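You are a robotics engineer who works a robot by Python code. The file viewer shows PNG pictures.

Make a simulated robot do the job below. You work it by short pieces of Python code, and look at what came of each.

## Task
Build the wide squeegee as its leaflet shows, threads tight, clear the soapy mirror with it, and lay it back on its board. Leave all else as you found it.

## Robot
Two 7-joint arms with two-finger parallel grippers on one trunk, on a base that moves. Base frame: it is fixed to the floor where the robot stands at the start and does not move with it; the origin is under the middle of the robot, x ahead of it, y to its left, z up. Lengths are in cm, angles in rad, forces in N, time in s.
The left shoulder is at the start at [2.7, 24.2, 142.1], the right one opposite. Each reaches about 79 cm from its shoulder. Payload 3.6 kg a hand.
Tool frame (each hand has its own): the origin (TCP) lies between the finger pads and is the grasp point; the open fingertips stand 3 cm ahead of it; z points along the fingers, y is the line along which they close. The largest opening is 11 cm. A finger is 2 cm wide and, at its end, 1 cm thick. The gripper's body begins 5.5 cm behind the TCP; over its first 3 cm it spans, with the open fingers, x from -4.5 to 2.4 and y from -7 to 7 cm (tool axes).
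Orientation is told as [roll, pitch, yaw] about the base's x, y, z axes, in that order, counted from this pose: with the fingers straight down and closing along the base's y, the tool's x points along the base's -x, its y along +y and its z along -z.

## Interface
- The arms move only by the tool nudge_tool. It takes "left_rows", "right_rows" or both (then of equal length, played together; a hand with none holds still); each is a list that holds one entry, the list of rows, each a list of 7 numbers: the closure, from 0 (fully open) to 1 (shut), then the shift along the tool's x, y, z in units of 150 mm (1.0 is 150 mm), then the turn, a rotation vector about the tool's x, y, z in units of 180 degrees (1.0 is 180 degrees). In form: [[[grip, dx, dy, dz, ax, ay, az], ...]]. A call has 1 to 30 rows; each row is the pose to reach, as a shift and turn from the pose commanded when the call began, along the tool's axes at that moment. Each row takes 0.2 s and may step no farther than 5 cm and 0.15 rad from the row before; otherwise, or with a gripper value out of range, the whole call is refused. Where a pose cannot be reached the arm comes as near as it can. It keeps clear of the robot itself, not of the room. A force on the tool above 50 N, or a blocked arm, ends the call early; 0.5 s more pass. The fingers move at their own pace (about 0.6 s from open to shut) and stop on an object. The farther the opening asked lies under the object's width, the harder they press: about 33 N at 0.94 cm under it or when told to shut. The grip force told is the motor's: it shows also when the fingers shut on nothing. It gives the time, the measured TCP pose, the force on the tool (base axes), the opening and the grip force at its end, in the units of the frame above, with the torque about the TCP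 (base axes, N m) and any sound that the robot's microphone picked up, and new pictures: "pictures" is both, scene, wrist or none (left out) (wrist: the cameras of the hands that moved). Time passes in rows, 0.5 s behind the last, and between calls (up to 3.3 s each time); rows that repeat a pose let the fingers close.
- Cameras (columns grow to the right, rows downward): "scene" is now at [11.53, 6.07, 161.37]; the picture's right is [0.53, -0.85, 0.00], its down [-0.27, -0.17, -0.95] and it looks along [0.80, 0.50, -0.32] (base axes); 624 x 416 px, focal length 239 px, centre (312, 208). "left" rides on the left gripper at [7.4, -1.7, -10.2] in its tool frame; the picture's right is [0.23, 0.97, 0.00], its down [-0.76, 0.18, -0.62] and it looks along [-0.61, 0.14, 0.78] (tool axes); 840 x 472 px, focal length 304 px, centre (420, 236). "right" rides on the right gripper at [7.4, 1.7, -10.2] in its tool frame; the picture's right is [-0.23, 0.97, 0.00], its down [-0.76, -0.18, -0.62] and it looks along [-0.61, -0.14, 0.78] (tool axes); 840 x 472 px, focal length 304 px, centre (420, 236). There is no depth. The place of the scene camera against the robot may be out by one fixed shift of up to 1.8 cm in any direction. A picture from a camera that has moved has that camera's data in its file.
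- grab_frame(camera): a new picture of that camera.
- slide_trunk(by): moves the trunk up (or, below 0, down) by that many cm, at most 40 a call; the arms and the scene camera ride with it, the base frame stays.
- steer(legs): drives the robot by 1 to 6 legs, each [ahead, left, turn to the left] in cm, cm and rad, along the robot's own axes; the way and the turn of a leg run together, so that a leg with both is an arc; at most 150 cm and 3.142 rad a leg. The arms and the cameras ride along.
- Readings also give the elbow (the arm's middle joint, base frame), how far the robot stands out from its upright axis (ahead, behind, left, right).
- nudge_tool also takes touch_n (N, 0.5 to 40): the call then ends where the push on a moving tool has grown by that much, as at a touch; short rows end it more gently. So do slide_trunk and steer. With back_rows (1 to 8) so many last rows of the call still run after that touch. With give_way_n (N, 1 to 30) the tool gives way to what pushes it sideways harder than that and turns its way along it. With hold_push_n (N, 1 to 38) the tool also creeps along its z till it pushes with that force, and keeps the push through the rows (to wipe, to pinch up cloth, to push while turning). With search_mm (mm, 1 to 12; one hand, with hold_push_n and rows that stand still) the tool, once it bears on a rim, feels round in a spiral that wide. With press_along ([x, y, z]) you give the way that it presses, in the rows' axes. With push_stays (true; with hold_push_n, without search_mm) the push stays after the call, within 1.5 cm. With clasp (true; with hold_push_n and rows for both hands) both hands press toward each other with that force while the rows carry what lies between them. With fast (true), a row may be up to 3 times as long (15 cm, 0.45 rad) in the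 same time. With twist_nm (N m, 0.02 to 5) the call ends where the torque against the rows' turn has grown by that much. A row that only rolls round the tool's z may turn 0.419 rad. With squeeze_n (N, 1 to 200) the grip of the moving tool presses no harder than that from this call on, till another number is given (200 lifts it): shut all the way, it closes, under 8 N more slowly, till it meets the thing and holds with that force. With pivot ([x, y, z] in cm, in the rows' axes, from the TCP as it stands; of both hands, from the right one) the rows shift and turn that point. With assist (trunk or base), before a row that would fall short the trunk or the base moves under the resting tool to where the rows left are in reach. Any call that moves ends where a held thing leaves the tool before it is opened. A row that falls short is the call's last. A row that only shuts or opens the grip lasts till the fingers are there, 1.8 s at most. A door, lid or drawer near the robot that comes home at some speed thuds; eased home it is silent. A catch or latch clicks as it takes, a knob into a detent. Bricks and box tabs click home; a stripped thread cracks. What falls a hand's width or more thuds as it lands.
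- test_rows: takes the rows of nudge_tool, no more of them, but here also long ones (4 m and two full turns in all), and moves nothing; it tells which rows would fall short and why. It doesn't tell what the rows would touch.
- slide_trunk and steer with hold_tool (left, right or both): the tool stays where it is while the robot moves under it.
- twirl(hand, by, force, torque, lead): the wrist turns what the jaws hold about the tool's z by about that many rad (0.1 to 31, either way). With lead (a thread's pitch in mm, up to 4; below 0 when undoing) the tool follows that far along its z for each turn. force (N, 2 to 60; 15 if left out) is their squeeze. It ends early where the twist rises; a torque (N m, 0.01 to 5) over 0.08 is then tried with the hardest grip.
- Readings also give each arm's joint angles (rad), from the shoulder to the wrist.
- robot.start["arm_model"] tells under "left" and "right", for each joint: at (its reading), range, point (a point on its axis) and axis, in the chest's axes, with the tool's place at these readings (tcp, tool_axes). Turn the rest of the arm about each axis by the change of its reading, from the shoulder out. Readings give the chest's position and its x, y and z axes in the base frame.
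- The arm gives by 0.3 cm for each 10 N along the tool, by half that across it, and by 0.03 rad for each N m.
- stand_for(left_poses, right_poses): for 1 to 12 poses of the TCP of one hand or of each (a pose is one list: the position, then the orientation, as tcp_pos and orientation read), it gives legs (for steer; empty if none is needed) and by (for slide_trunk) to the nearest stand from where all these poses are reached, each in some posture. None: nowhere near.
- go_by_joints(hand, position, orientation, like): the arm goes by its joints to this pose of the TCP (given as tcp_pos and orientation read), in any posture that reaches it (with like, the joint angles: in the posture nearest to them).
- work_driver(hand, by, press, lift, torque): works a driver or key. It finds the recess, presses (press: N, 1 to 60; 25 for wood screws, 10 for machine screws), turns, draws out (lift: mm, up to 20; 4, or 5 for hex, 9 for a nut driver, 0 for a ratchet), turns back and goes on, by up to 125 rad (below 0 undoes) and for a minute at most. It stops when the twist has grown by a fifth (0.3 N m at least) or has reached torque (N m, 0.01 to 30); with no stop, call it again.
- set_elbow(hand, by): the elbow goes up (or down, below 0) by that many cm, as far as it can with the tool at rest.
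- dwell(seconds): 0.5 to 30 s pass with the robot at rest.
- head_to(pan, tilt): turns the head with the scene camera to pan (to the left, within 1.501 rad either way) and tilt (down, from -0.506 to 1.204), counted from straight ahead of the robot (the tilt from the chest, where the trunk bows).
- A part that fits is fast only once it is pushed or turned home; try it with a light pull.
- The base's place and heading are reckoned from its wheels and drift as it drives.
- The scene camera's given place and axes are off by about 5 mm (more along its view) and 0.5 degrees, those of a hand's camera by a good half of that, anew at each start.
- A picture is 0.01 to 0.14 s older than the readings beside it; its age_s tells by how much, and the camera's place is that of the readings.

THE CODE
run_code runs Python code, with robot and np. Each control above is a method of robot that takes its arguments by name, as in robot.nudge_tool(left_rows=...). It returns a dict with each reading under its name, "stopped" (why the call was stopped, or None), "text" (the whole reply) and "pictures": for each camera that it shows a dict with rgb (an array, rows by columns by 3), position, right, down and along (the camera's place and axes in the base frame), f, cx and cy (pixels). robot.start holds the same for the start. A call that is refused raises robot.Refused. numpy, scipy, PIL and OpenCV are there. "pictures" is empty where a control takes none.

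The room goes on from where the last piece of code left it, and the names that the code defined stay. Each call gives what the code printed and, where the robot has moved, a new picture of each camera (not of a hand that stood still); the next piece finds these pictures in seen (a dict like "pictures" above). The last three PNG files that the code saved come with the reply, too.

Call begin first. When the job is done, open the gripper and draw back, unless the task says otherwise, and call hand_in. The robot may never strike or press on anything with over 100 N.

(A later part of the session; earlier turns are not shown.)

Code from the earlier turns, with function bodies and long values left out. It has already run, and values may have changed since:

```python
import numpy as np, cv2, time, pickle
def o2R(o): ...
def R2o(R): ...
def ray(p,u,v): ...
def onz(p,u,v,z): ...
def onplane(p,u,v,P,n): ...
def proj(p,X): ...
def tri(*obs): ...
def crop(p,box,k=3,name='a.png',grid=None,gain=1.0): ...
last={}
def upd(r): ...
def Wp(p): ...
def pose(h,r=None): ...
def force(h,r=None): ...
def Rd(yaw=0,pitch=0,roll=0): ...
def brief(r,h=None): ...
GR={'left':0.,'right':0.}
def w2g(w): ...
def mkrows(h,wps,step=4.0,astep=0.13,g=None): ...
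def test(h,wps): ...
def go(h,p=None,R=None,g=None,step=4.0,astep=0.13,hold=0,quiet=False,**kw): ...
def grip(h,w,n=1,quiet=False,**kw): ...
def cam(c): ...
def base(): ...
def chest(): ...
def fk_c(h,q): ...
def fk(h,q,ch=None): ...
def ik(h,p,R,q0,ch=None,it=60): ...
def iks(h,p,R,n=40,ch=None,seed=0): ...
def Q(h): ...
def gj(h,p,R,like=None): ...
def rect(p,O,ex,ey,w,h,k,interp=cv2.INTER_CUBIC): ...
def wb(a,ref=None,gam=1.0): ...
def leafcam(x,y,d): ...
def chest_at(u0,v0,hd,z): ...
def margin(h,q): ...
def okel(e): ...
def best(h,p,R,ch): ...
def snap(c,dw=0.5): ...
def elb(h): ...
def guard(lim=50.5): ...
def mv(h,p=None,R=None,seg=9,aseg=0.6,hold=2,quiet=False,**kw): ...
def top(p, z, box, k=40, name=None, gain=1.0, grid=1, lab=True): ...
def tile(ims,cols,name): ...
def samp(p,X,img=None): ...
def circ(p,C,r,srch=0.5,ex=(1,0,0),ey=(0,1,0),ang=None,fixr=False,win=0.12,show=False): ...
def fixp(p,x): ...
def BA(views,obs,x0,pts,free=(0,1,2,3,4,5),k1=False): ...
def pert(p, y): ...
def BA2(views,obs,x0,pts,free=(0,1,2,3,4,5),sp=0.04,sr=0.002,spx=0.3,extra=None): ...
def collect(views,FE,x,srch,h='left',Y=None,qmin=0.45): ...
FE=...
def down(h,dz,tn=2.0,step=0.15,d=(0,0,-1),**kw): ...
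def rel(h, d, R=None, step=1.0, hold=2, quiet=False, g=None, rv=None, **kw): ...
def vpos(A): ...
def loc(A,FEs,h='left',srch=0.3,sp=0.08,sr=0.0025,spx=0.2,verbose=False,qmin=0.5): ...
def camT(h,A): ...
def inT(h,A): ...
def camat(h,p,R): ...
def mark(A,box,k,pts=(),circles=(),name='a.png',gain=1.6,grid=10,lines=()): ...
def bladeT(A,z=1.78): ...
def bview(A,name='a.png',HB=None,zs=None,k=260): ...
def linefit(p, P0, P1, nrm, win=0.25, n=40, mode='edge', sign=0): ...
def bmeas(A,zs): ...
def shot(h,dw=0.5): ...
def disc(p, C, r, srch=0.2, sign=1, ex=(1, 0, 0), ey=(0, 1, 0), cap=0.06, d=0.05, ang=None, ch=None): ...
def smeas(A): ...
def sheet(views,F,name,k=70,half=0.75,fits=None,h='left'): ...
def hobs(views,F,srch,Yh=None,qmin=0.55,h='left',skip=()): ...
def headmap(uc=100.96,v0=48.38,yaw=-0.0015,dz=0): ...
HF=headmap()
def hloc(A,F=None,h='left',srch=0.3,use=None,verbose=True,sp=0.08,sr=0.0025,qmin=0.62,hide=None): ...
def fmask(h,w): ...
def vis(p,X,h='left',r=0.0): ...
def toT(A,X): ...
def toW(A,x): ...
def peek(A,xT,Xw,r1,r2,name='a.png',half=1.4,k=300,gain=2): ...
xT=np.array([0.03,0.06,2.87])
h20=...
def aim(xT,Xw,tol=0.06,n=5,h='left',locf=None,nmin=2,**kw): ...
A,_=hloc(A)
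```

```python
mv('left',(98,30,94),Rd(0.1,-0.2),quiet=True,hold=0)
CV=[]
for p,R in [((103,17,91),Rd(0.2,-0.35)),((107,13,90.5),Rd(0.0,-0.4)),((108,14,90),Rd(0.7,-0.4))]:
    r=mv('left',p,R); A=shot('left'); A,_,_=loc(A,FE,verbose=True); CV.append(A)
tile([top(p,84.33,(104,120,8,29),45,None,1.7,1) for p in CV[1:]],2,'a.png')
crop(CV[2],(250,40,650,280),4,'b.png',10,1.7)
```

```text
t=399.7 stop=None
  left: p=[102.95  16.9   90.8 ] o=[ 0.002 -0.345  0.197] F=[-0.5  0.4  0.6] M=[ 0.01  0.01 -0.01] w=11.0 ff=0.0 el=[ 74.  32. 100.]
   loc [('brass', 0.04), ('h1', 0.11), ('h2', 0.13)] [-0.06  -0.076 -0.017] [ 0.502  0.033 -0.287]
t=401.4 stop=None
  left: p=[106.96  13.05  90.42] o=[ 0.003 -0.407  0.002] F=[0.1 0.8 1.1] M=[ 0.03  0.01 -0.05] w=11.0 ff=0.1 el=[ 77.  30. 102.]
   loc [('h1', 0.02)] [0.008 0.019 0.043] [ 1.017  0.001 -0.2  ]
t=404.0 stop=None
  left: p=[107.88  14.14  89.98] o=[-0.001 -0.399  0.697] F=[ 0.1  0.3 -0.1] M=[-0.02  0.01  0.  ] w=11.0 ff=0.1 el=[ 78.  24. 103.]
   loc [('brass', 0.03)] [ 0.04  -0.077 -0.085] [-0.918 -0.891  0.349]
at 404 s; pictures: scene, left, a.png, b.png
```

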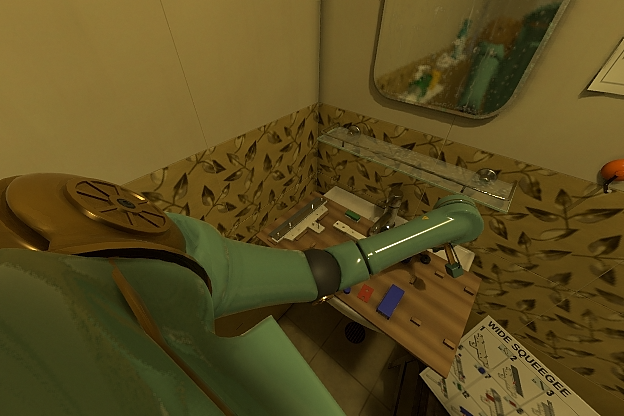

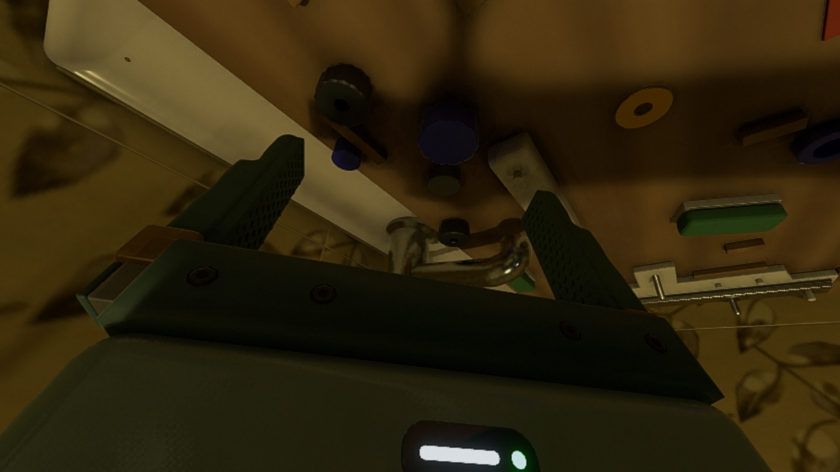

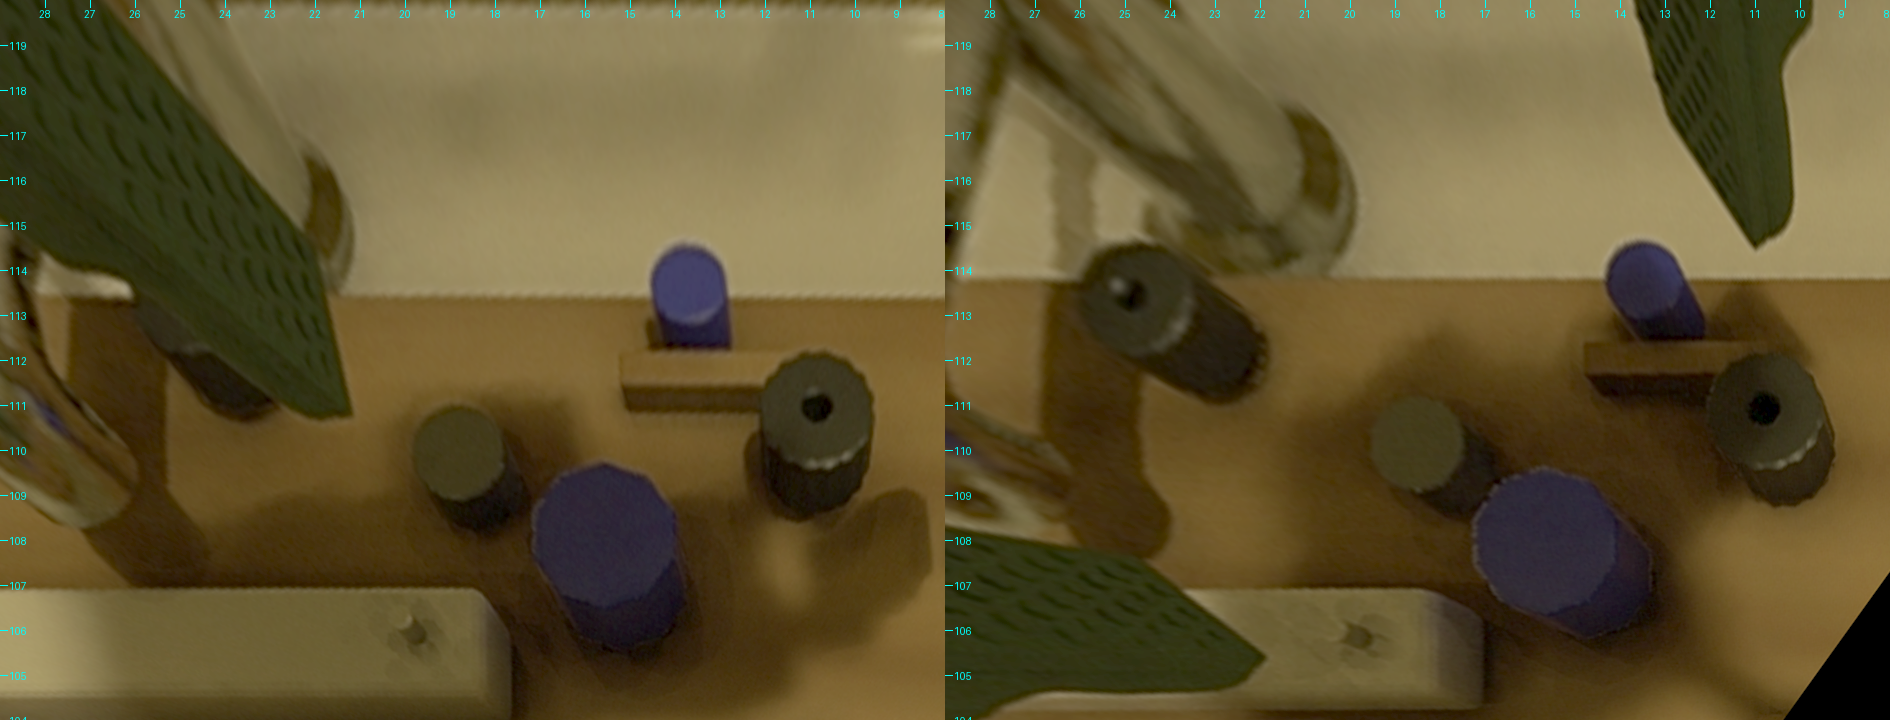

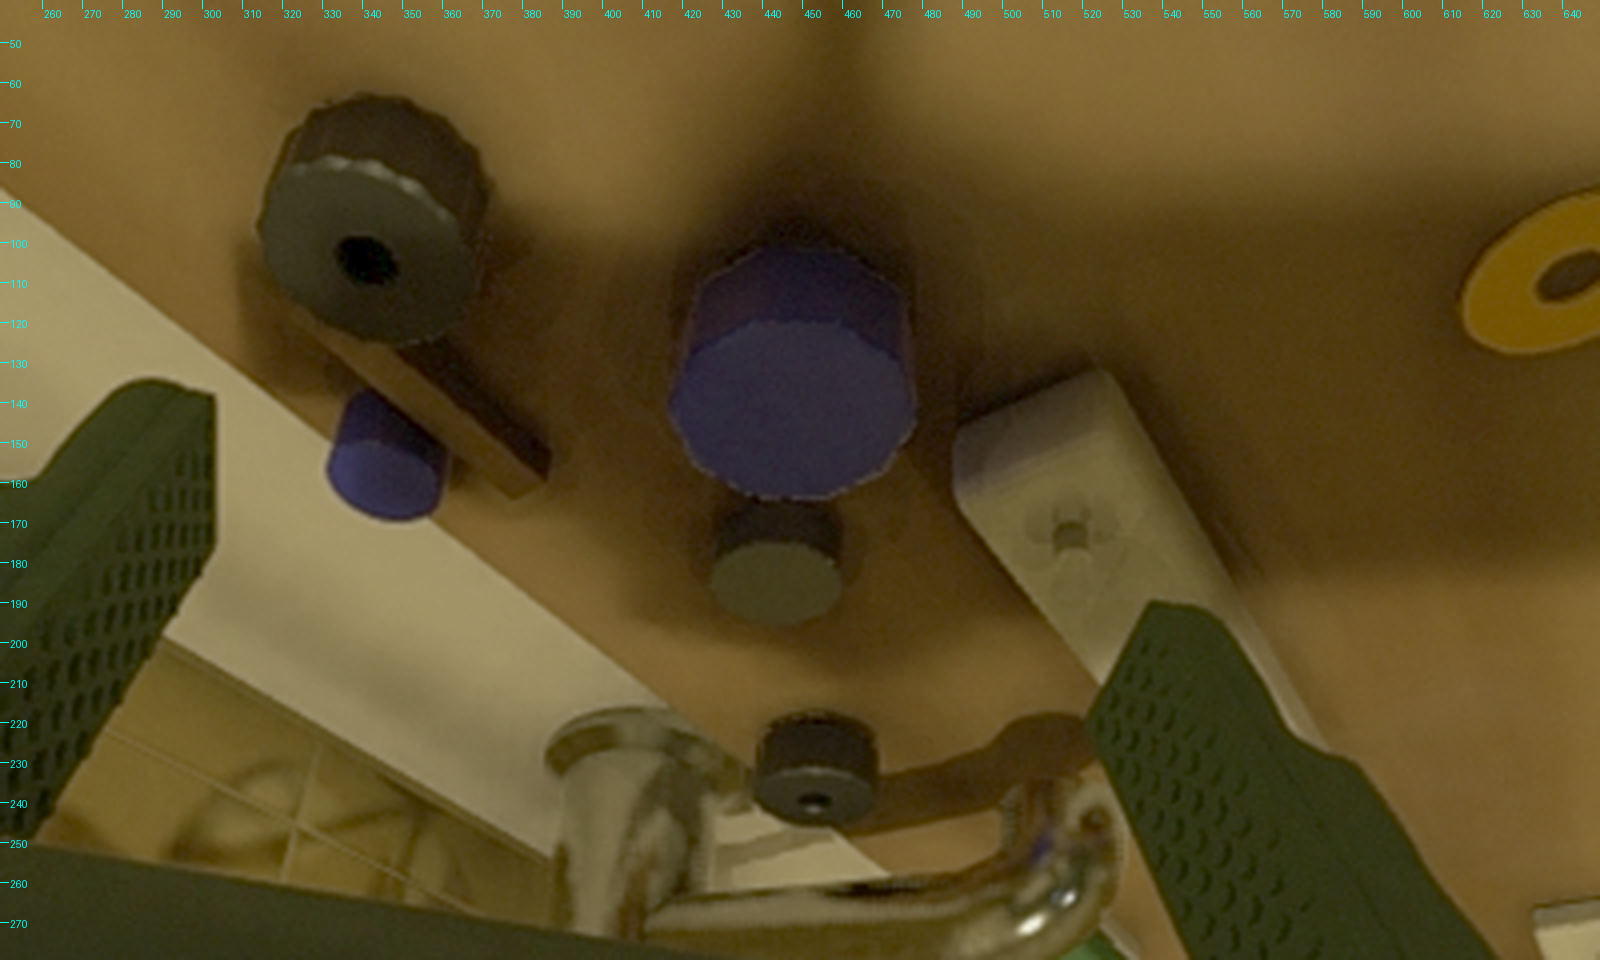

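```python
h21=r'''
def tipgo(h,tip,R,**kw): return mv(h,np.array(tip,float)-3*R[:,2],R,**kw)
def tipof(h):
    p,R=pose(h); return p+3*R[:,2]
'''
open('h21.py','w').write(h21); exec(h21)
RN=Rd(0,-0.35)
tipgo('left',(109.5,10.8,87.5),RN,quiet=True)
grip('left',3.7,squeeze_n=200,quiet=True)
tipgo('left',(110.6,10.75,85.2),RN,step=1)
A=shot('left'); f=disc(A,(110.9,10.8,84.35),0.3,0.4,sign=-1); print(f,tipof('left'))
mark(A,(340,80,520,240),6,circles=[(f['C'],0.3,'red'),(f['C'],1.22,'red')],gain=2)
```

```text
t=408.6 stop=None
  left: p=[109.51  10.61  87.99] o=[-0.003 -0.349  0.001] F=[ 0.3 -0.  -0.2] M=[0.02 0.02 0.03] w=3.74 ff=0.1 el=[ 79.  27. 104.]
{'C': array([110.97,  10.71,  84.35]), 'r': 0.3, 'q': 0.8393339768793112, 'uv': array([424.344, 176.767])} [110.542  10.607  85.161]
at 409 s; pictures: scene, left, a.png
```

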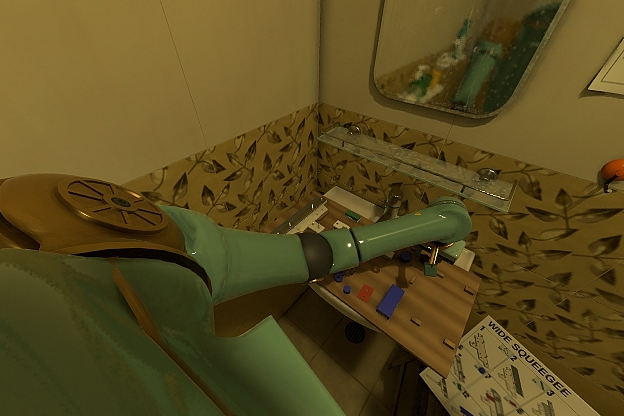

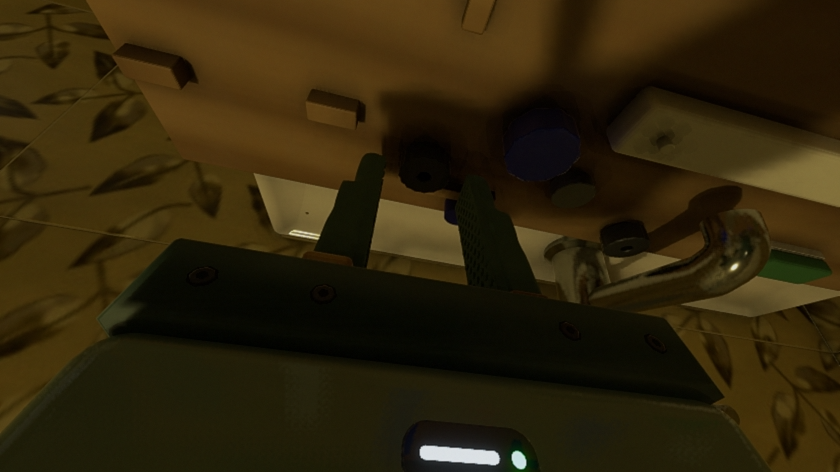

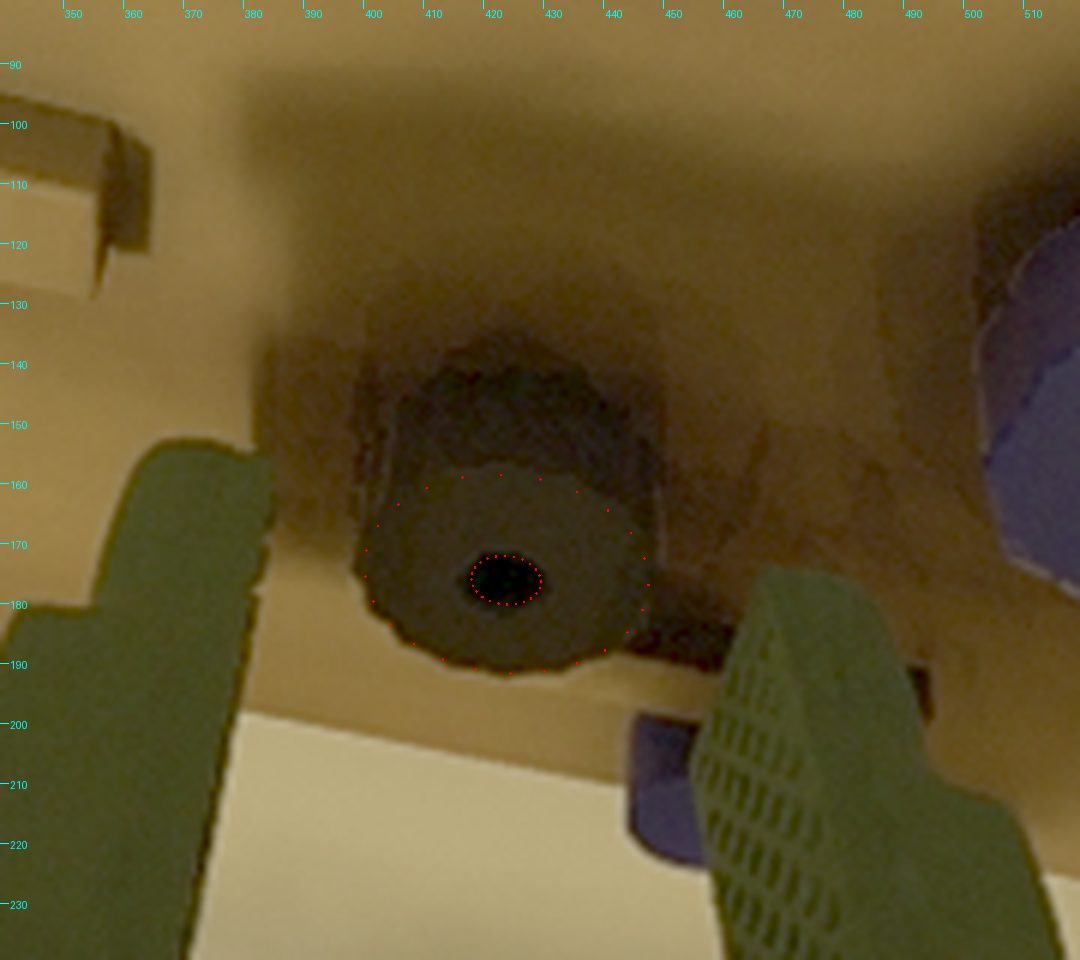

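```python
rel('left',np.array([110.95,10.66,83.55])-tipof('left'),step=0.25,touch_n=3)
grip('left',0,squeeze_n=15); zg=tipof('left')[2]
rel('left',(-0.5,0,3),step=0.6)
A=shot('left'); mark(inT('left',A),(340,100,520,260),5,gain=2.2)
```

```text
t=411.1 stop=None
  left: p=[109.9   10.64  86.5 ] o=[-0.003 -0.349  0.001] F=[-1.   0.4 -0.7] M=[-0.01 -0.01  0.02] w=3.74 ff=0.0 el=[ 79.  27. 104.]
t=412.7 stop=None
  left: p=[109.92  10.6   86.46] o=[ 0.002 -0.345 -0.002] F=[0.3 0.2 2.1] M=[-0.   -0.03  0.02] w=2.39 ff=12.4 el=[ 80.  27. 104.]
t=414.4 stop=None
  left: p=[109.41  10.79  89.2 ] o=[ 0.001 -0.344 -0.002] F=[ 0.4 -0.4  0. ] M=[ 0.01  0.03 -0.03] w=2.39 ff=12.6 el=[ 79.  27. 104.]
at 415 s; pictures: scene, left, a.png
```

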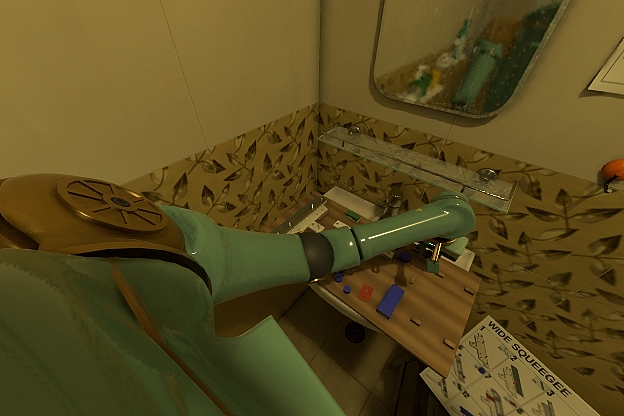

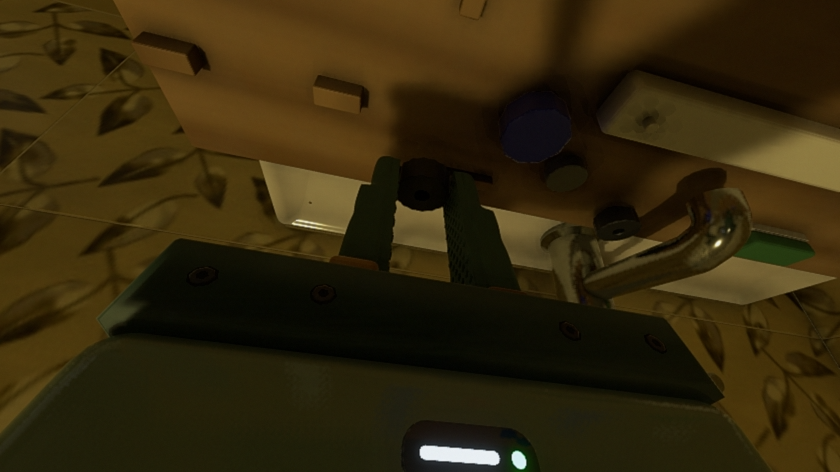

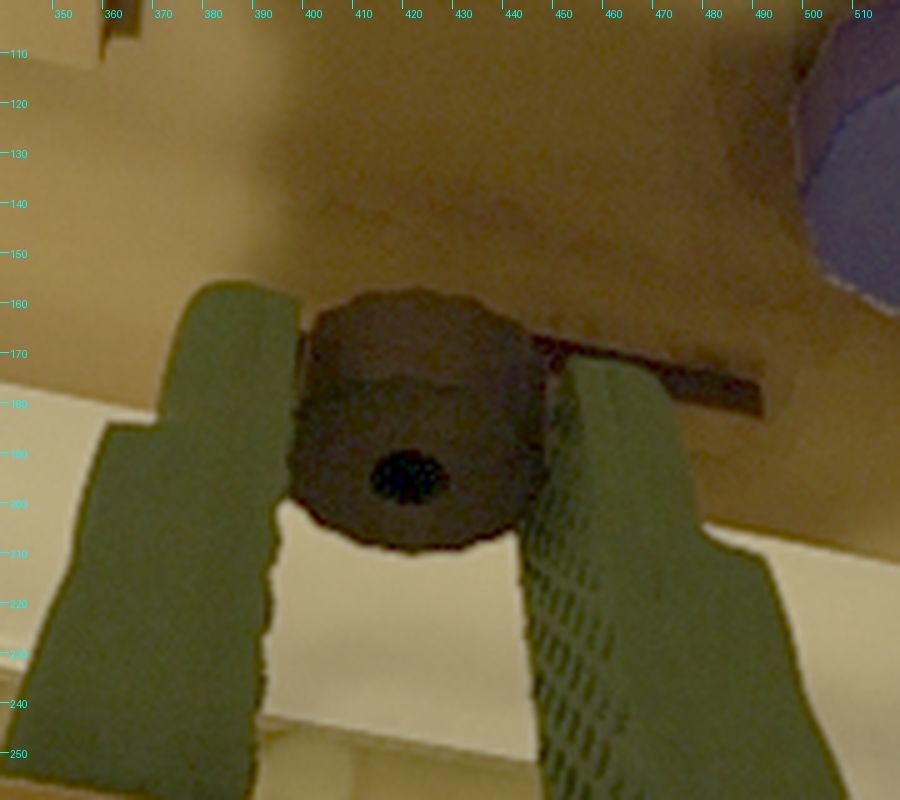

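```python
tipgo('left',(103,12,88),RN,quiet=True,hold=0)
tipgo('left',(100.3,26,87),RN,quiet=True,hold=0)
tipgo('left',(100.3,26,84.2),RN,step=1,quiet=True)
down('left',1.0,2.5,0.1); print(tipof('left'),zg)
grip('left',3.8,n=3,quiet=True)
rel('left',(0,0,2.5),quiet=True)
mv('left',(100.3,25.95,88.3),Rd(0))
A=shot('left'); A,_,_=loc(A,FE,verbose=True); f=disc(A,(100.3,26,84.33),0.31,0.5,sign=-1); print(f,toT(A,f['C']))
mark(A,(340,80,520,240),6,circles=[(f['C'],0.3,'red'),(f['C'],1.25,'red'),(f['C']-[0,0,1.42],1.25,'cyan')],gain=2)
```

```text
t=421.8 stop=stopped in row 9 (left hand): the force on the tool changed by as much as was asked; the commanded pose now lies on the row's line, as far along as the tool got
  left: p=[99.13 25.92 86.4 ] o=[ 0.002 -0.352  0.002] F=[-0.9  0.7  1.8] M=[-0.02 -0.    0.  ] w=2.39 ff=12.4 el=[ 68.  41. 100.]
[100.167  25.927  83.584] 83.63677928863129
t=425.2 stop=None
  left: p=[100.31  25.91  88.4 ] o=[-0.002 -0.    -0.006] F=[-0.3 -0.3 -0.8] M=[0.   0.01 0.  ] w=3.82 ff=0.0 el=[ 75.  38. 102.]
   loc [('brass', 0.05), ('h2', 0.08)] [-0.004 -0.096  0.038] [ 0.939 -0.273 -3.323]
{'C': array([99.975, 26.   , 84.33 ]), 'r': 0.31, 'q': 0.6045295861510546, 'uv': array([424.308, 168.572])} [0.352 0.18  4.087]
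at 426 s; pictures: scene, left, a.png
```

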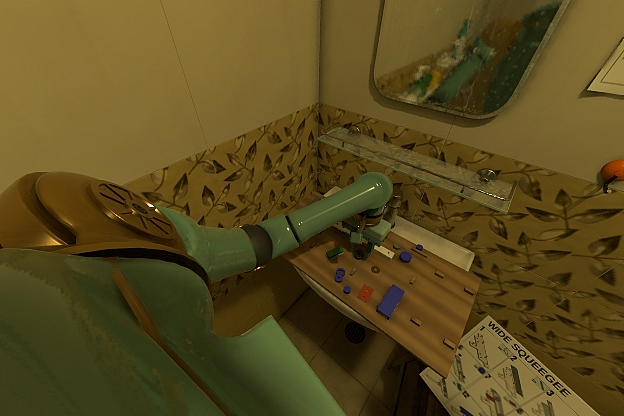

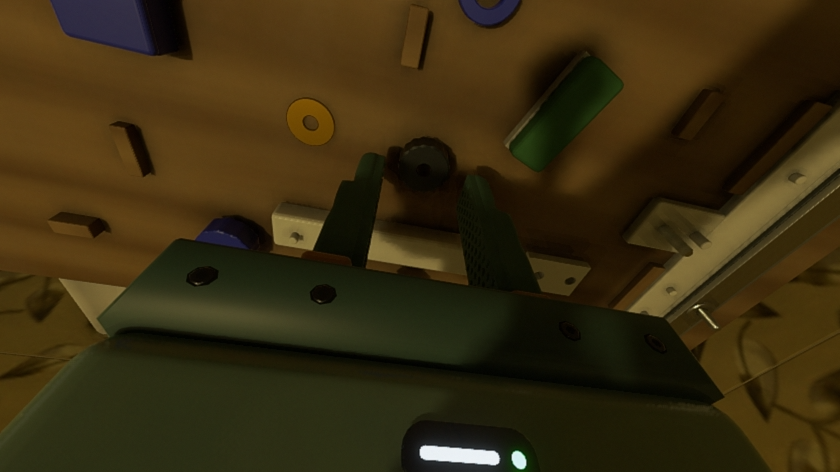

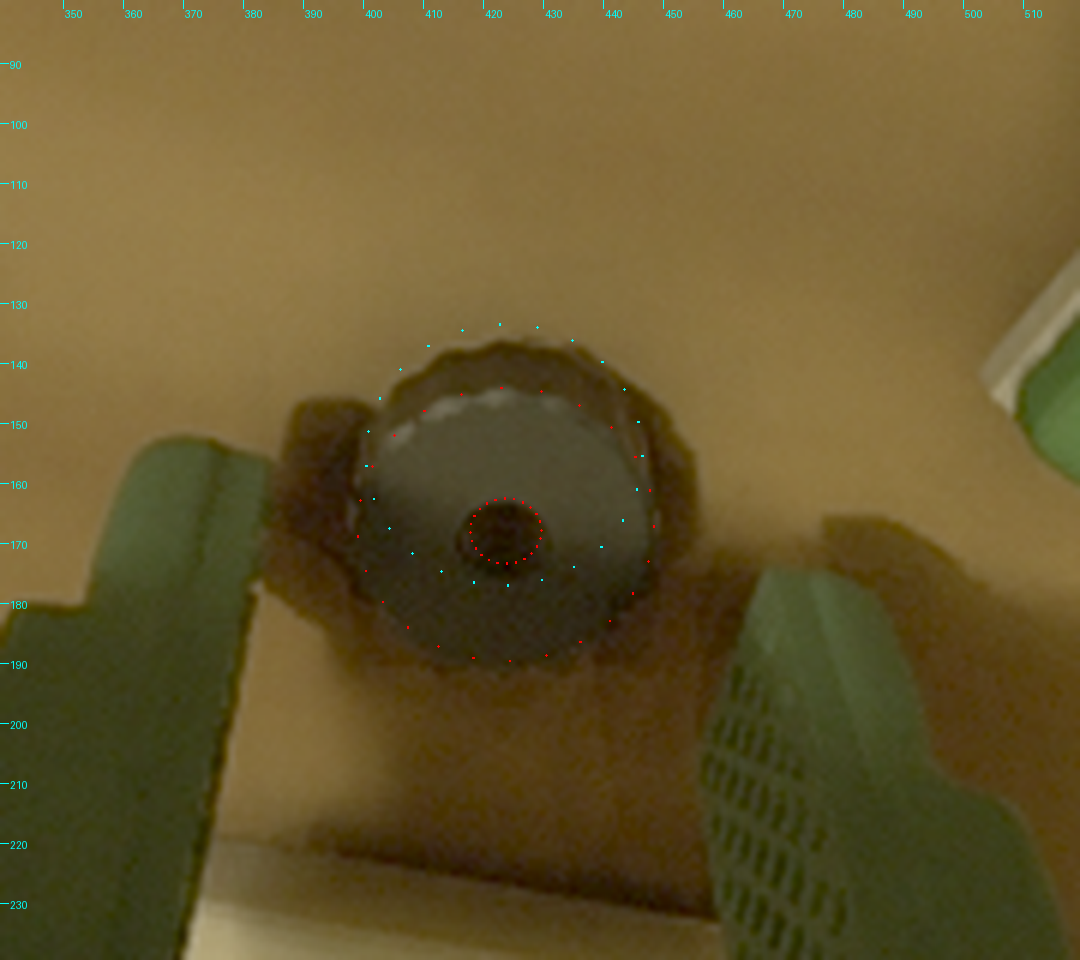

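```python
def nutfit(A,C):
    f=disc(A,C,0.35,0.35,sign=-1,cap=0.03,d=0.06); return f
Cn=onz(A,423.8,169.8,84.33); print(Cn)
rel('left',(Cn[0]-A['tp'][0],Cn[1]-0.05-A['tp'][1],86.25-A['tp'][2]),step=0.4,touch_n=3)
A=shot('left'); A,_,_=loc(A,FE,verbose=True); f=nutfit(A,Cn); print(f['q'],toT(A,f['C']))
e=toT(A,f['C'])
if abs(e[0])>0.12: rel('left',(-e[0]*0.7,0,0)); A=shot('left'); A,_,_=loc(A,FE,verbose=True); f=nutfit(A,Cn); e=toT(A,f['C']); print(e)
grip('left',0,squeeze_n=25)
A=shot('left'); A,_,_=loc(A,FE,verbose=True); zt=toT(A,Cn)[2]; f=nutfit(inT('left',A),(0,0.05,zt)); print(f)
rel('left',(0,0,3),step=0.6)
A=shot('left'); T=inT('left',A); f=nutfit(T,(0,0.05,zt)); print(f)
mark(T,(370,130,480,240),9,circles=[(f['C'],f['r'],'red'),(f['C'],1.25,'red'),(f['C']+[0,0,1.42],1.25,'cyan')],gain=2.4)
```

```text
[100.047  25.99   84.33 ]
t=427.6 stop=None
  left: p=[99.99 25.97 86.21] o=[-0.002 -0.002 -0.006] F=[-0.7 -0.1 -0.7] M=[ 0.   -0.04  0.01] w=3.82 ff=0.1 el=[ 74.  38. 102.]
   loc [('brass', 0.02)] [-0.03   0.085 -0.04 ] [ 0.463  0.073 -0.209]
0.7708222097893332 [-0.151 -0.115  1.851]
t=428.8 stop=None
  left: p=[100.16  26.06  86.16] o=[-0.002 -0.002 -0.006] F=[0.4 0.2 0. ] M=[-0.02  0.01  0.01] w=3.82 ff=0.1 el=[ 74.  38. 102.]
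   loc [('brass', 0.03)] [-0.062  0.054 -0.047] [ 0.423  0.15  -0.379]
[ 0.022 -0.178  1.784]
t=430.4 stop=None
  left: p=[100.14  26.05  86.21] o=[-0.001 -0.002 -0.006] F=[-0.1  0.7  2.4] M=[ 0.    0.01 -0.02] w=2.35 ff=22.7 el=[ 74.  38. 102.]
   loc [('brass', 0.03)] [0.095 0.104 0.011] [ 0.208 -0.25   0.428]
{'C': array([0.025, 0.185, 1.891]), 'r': 0.35, 'q': 0.7153409580644479, 'uv': array([425.412, 194.271])}
t=432.4 stop=None
  left: p=[100.18  26.09  89.23] o=[-0.002 -0.    -0.006] F=[-0.1  0.3  0.1] M=[ 0.02  0.02 -0.01] w=2.35 ff=22.7 el=[ 74.  38. 102.]
{'C': array([-0.025,  0.02 ,  1.891]), 'r': 0.35, 'q': 0.6870675463186631, 'uv': array([421.661, 194.471])}
at 433 s; pictures: scene, left, a.png
```

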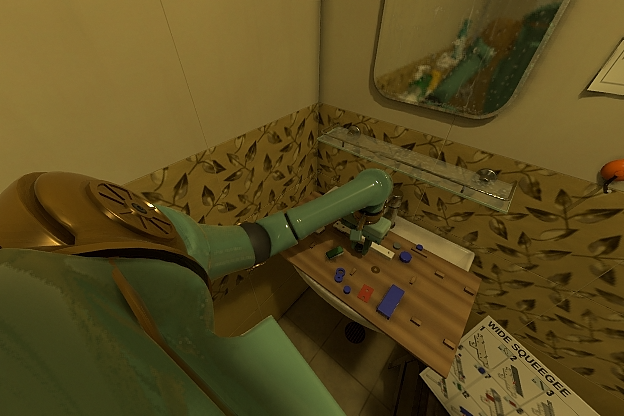

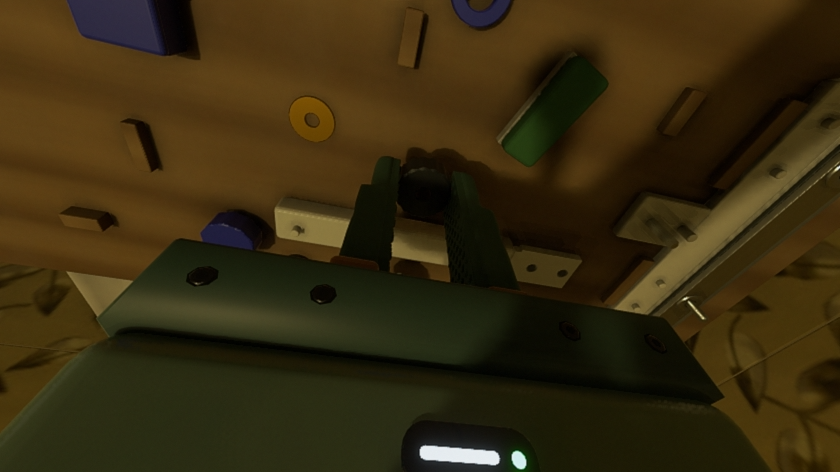

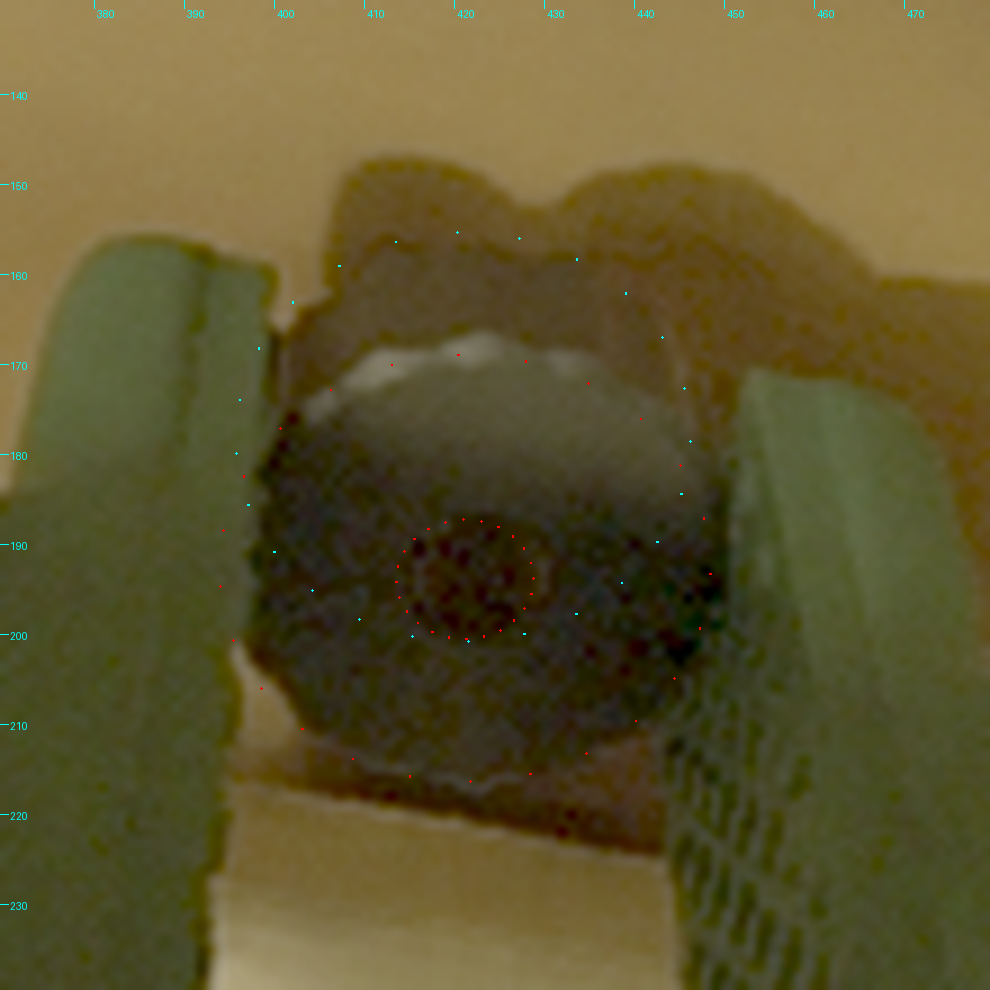

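```python
xT=np.array([-0.01,0.06,3.3])
mv('left',(97,38,92),Rd(0),quiet=True,hold=0)
mv('left',(95.47,48.33,90.8),Rd(0),step=2,quiet=True)
mv('left',(95.47,48.33,89.8),Rd(0),step=0.5,touch_n=3)
A,e,m=aim(xT,HF['S1'][0]+[0,0,0.3])
down('left',1.0,2.5,0.08)
A=shot('left'); A,_=hloc(A); print(HF['S1'][0]-toW(A,xT),R2o(A['tR'])); brief(last,'left'); peek(A,xT,HF['S1'][0],1.25,0.215,half=2)
```

```text
t=438.3 stop=None
  left: p=[95.49 48.33 89.83] o=[-0.003  0.    -0.001] F=[-0.6  0.8 -0.1] M=[-0.02  0.02 -0.04] w=2.34 ff=22.3 el=[ 67.  48. 106.]
   hloc [('P1', 0.3), ('q1', 0.4)] [ 0.13  0.02 -0.  ] [ 0.3 -0.8  1.8]
  aim err [-0.154 -0.018 -0.096] mean [-0.154 -0.018 -0.096] o [-0.003 -0.001  0.001]
   hloc [('P1', 0.3), ('q1', 0.3)] [ 0.17  0.03 -0.06] [ 0.6 -0.4  0.2]
  aim err [ 0.003  0.041 -0.07 ] mean [ 0.002  0.021 -0.035] o [-0.002 -0.    -0.001]
t=442.1 stop=stopped in row 7 (left hand): the force on the tool changed by as much as was asked; the commanded pose now lies on the row's line, as far along as the tool got
  left: p=[95.38 48.28 89.42] o=[-0.003  0.    -0.001] F=[0.4 0.1 0. ] M=[-0.01  0.01 -0.01] w=2.34 ff=22.0 el=[ 67.  49. 105.]
   hloc [('P1', 0.4), ('q1', 0.4)] [ 0.17 -0.03 -0.07] [ 0.3 -0.5  1. ]
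[-0.089  0.09   0.093] [-0.003 -0.001  0.   ]
t=442.7 stop=None
  left: p=[95.38 48.28 89.42] o=[-0.003  0.    -0.001] F=[0.6 0.4 0. ] M=[-0.02 -0.    0.04] w=2.34 ff=22.7 el=[ 67.  49. 105.]
at 443 s; pictures: scene, left, a.png
```

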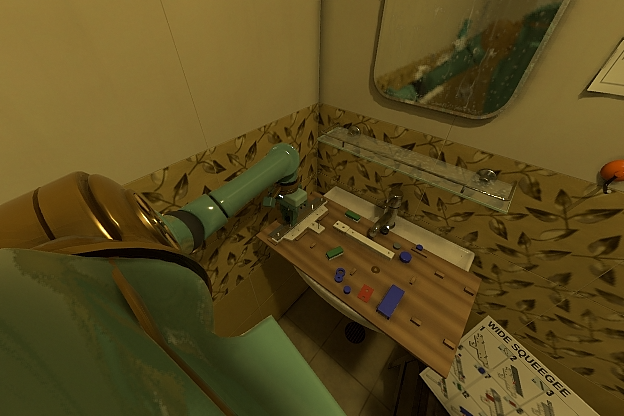

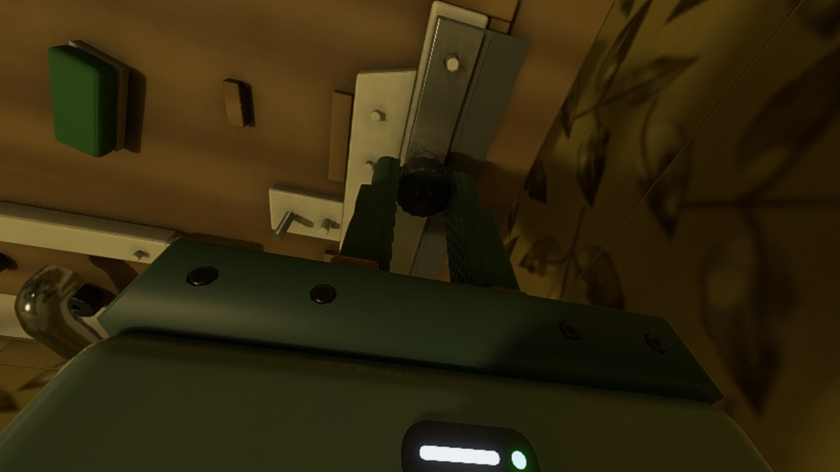

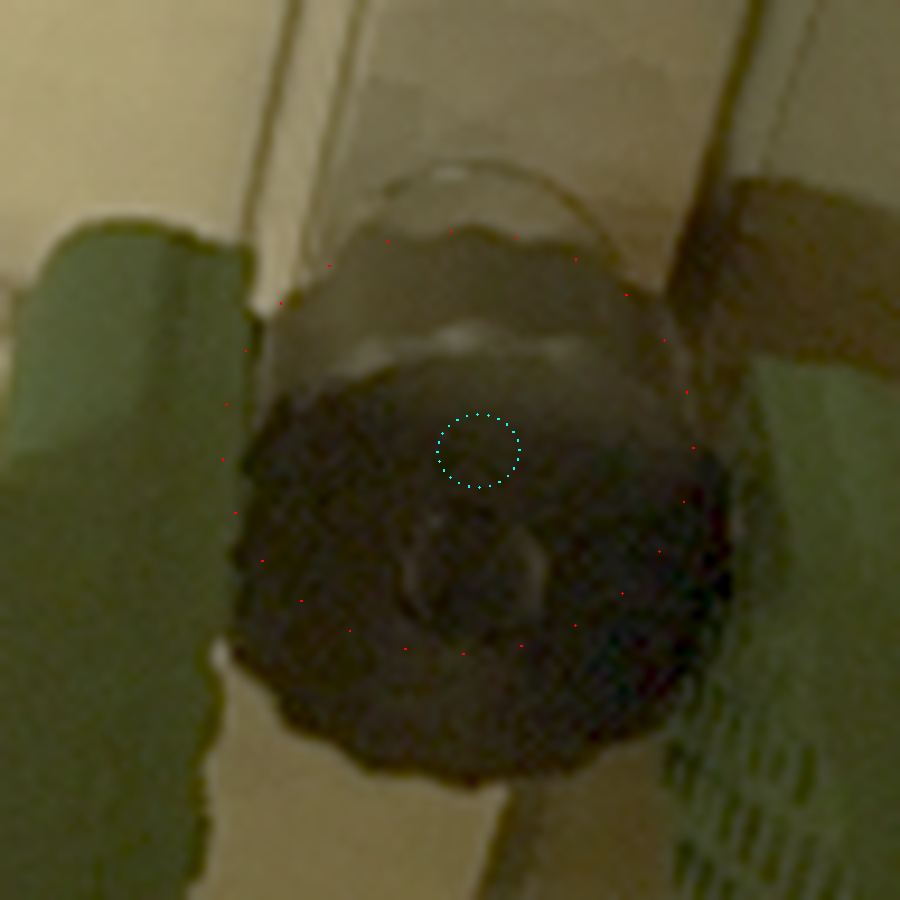

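```python
def tail(r):
    L=r['text'].split('\n'); print(' | '.join(l for l in L if not any(l.startswith(s) for s in('t:','left_','right_','chest','head pan','stands','robot x','trunk travel'))))
rel('left',(-0.04,0.05,0),quiet=True)
r=upd(robot.nudge_tool(left_rows=[[[1,0,0,0,0,0,0]]*8],hold_push_n=4)); brief(r,'left'); tail(r)
A=shot('left'); A,_=hloc(A); print(HF['S1'][0]-toW(A,xT),R2o(A['tR']))
```

```text
t=445.1 stop=None
  left: p=[95.37 48.4  89.38] o=[-0.002 -0.006 -0.   ] F=[ 3.2 -0.7  5.9] M=[-0.03 -0.13  0.02] w=2.34 ff=22.3 el=[ 67.  49. 105.]
left joints allow a turn about the tool's z of: [3.84, -4.014]
   hloc [('P1', 0.2), ('q1', 0.2)] [ 0.04 -0.03 -0.06] [ 0.2 -0.3  0.7]
[ 0.026 -0.049  0.118] [-0.002 -0.006  0.001]
at 446 s; pictures: scene
```

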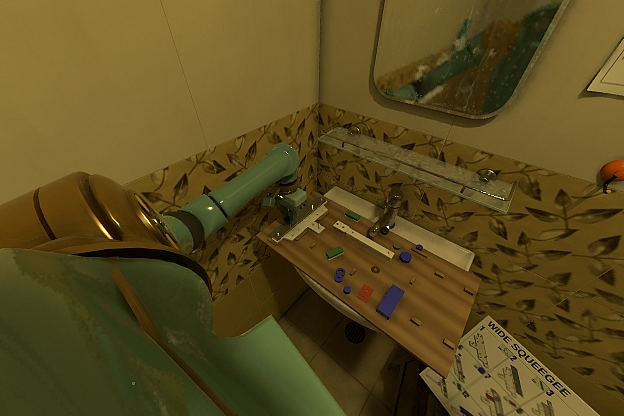

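```python
def roll(h,ang,step=0.3,**kw):
    n=int(np.ceil(abs(ang)/step)); rows=[[GR[h],0,0,0,0,0,float(ang*(i+1)/n/np.pi)] for i in range(n)]
    r=upd(robot.nudge_tool(**{h+'_rows':[rows]},**kw)); brief(r,h); tail(r); return r
r=roll('left',1.5,step=0.2,hold_push_n=4,twist_nm=0.4)
A=shot('left'); A,_=hloc(A); print(HF['S1'][0]-toW(A,xT),R2o(A['tR']),last['stands out'])
if not r['stopped']:
    r=roll('left',1.5,step=0.2,hold_push_n=4,twist_nm=0.4)
    A=shot('left'); A,_=hloc(A); print(HF['S1'][0]-toW(A,xT),R2o(A['tR']))
```

```text
t=447.6 stop=None
  left: p=[95.33 48.35 89.09] o=[ 0.005 -0.008 -1.5  ] F=[ 3.5 -0.9  1.3] M=[-0.   -0.09  0.  ] w=2.34 ff=23.1 el=[ 67.  49. 106.]
left joints allow a turn about the tool's z of: [2.269, -3.665]
   hloc [('P2', 0.1), ('q3', 0.7), ('q4', 0.6)] [ 0.01  0.08 -0.08] [0.3 0.6 0. ]
[0.06  0.011 0.43 ] [ 0.004 -0.008 -1.5  ] [45.9, 29.4, 60.3, 56.0]
t=450.2 stop=None
  left: p=[95.28 48.44 88.21] o=[ 0.006 -0.004 -3.004] F=[1.8 0.8 3.1] M=[-0.02 -0.02  0.04] w=2.34 ff=21.7 el=[ 66.  50. 107.]
left joints allow a turn about the tool's z of: [0.698, -6.283]
   hloc [('q2', 0.1), ('TP', 0.1)] [ 0.25 -0.05  0.02] [-0.2 -0.6  0.1]
[-0.047  0.065  1.214] [ 0.004 -0.003 -3.004]
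at 451 s; pictures: scene, left
```

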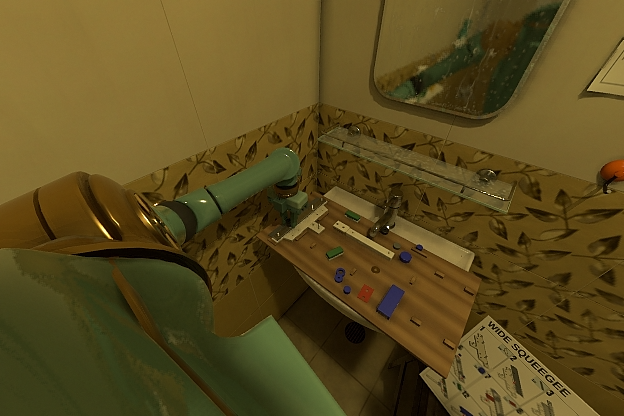

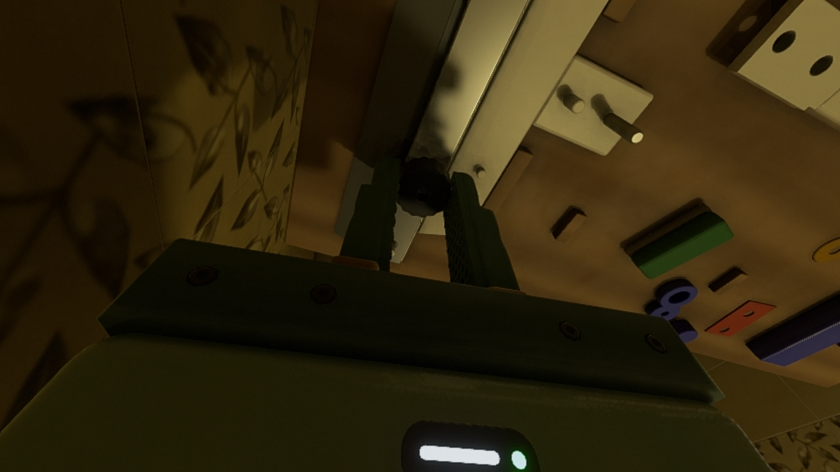

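```python
r=upd(robot.nudge_tool(left_rows=[[[1,0,0,0,0,0,0]]*10],hold_push_n=4)); brief(r,'left'); tail(r)
A=shot('left'); A,_=hloc(A); print(HF['S1'][0]-toW(A,xT))
r=upd(robot.twirl(hand='left',by=6.28,force=15,torque=0.06,lead=1.0)); brief(r,'left'); tail(r); print([k for k in r if k not in robot.start])
```

```text
t=453.0 stop=None
  left: p=[95.29 48.44 88.21] o=[ 0.003 -0.004 -3.011] F=[-0.4 -0.1  4.2] M=[-0.03  0.04  0.01] w=2.34 ff=22.7 el=[ 66.  50. 107.]
left joints allow a turn about the tool's z of: [0.698, -6.283]
   hloc [('q2', 0.1), ('TP', 0.0)] [ 0.1  -0.06 -0.03] [-0.1 -0.2  0.2]
[0.095 0.088 1.257]
t=478.4 stop=None
  left: p=[95.49 48.33 88.04] o=[ 0.005 -0.003 -3.006] F=[ 0.5  0.2 -0.1] M=[-0.01 -0.01  0.03] w=3.79 ff=0.0 el=[ 68.  54. 113.]
fingers rolled: 6.283 | strokes: 3
['left_mean force', 'right_mean force', 'fingers rolled', 'strokes']
at 478 s; pictures: scene, left
```

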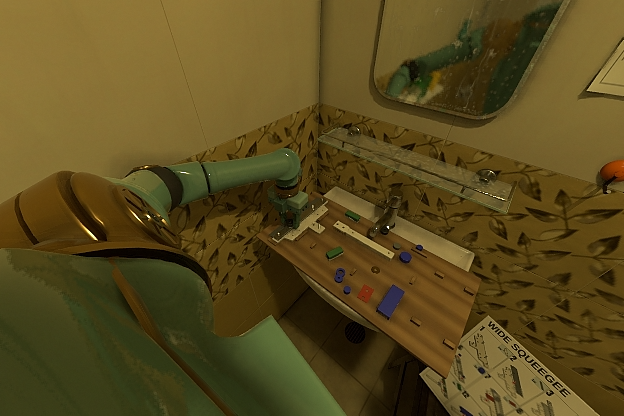

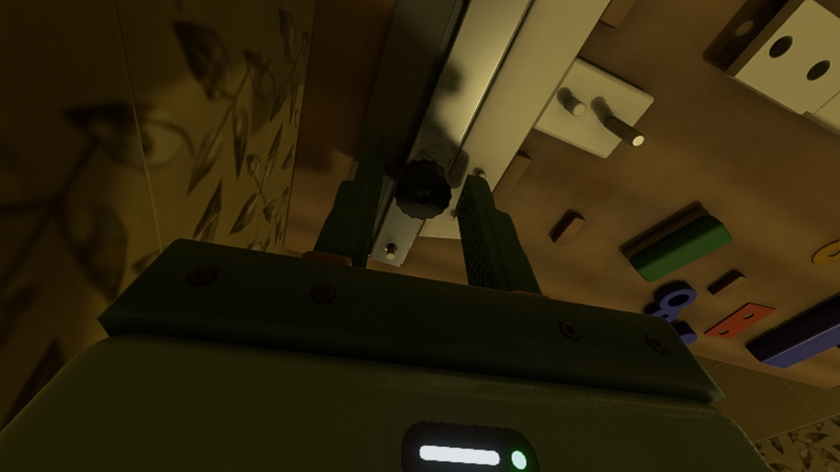

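```python
def elbmax(p,R,ch=None):
    c,C=ch or chest(); S=c+C@np.array([1.95,24.14,0.03]); Wc=np.array(p)-19.0*R[:,2]; d=np.linalg.norm(Wc-S); a,b=31.38,28.96
    n=(Wc-S)/d; l=(a*a-b*b+d*d)/(2*d); r=np.sqrt(max(0,a*a-l*l)); return round((S+l*n)[1]+r*np.sqrt(1-n[1]**2),1),round(d,1)
print(elbmax(*pose('left')),last['stands out'])
for st in [(48,4.7,-0.15),(47,1,-0.15),(47,1,-0.05),(48,0,-0.1)]:
    print(st,[elbmax(p,Rd(0),chest_at(*st,126)) for p in[(90.4,48.3,88),(95.5,48.4,88),(101,41,88),(106.5,48.4,87.5)]])
r=upd(robot.set_elbow(hand='left',by=-11)); brief(r,'left')
A=shot('left'); A,_=hloc(A)
mark(A,(370,130,480,240),9,circles=[((95.47,48.39,86.2),1.25,'red'),((95.47,48.39,86.2),0.35,'red'),((95.47,48.39,84.8),1.25,'cyan'),(HF['S1'][0],0.215,'lime')],gain=2.4)
```

```text
(np.float64(55.0), np.float64(48.0)) [49.4, 29.4, 58.9, 56.0]
(48, 4.7, -0.15) [(np.float64(57.4), np.float64(43.4)), (np.float64(55.6), np.float64(47.5)), (np.float64(51.4), np.float64(49.6)), (np.float64(48.0), np.float64(56.9))]
(47, 1, -0.15) [(np.float64(53.7), np.float64(46.0)), (np.float64(51.8), np.float64(50.0)), (np.float64(47.9), np.float64(51.6)), (np.float64(42.1), np.float64(59.2))]
(47, 1, -0.05) [(np.float64(53.7), np.float64(47.4)), (np.float64(51.4), np.float64(51.5)), (np.float64(46.8), np.float64(53.4)), (np.float64(37.2), np.float64(60.9))]
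(48, 0, -0.1) [(np.float64(53.1), np.float64(46.4)), (np.float64(51.2), np.float64(50.4)), (np.float64(47.3), np.float64(51.9)), (np.float64(40.8), np.float64(59.6))]
t=479.8 stop=None
  left: p=[95.5  48.36 88.07] o=[ 0.008  0.    -3.007] F=[-0.1 -0.8  0.8] M=[ 0.02 -0.02  0.  ] w=3.79 ff=0.1 el=[ 67.  45. 102.]
   hloc [('P1', 0.2), ('TP', 0.1)] [ 0.01  0.03 -0.02] [0.6 0.7 1.7]
at 480 s; pictures: scene, a.png
```

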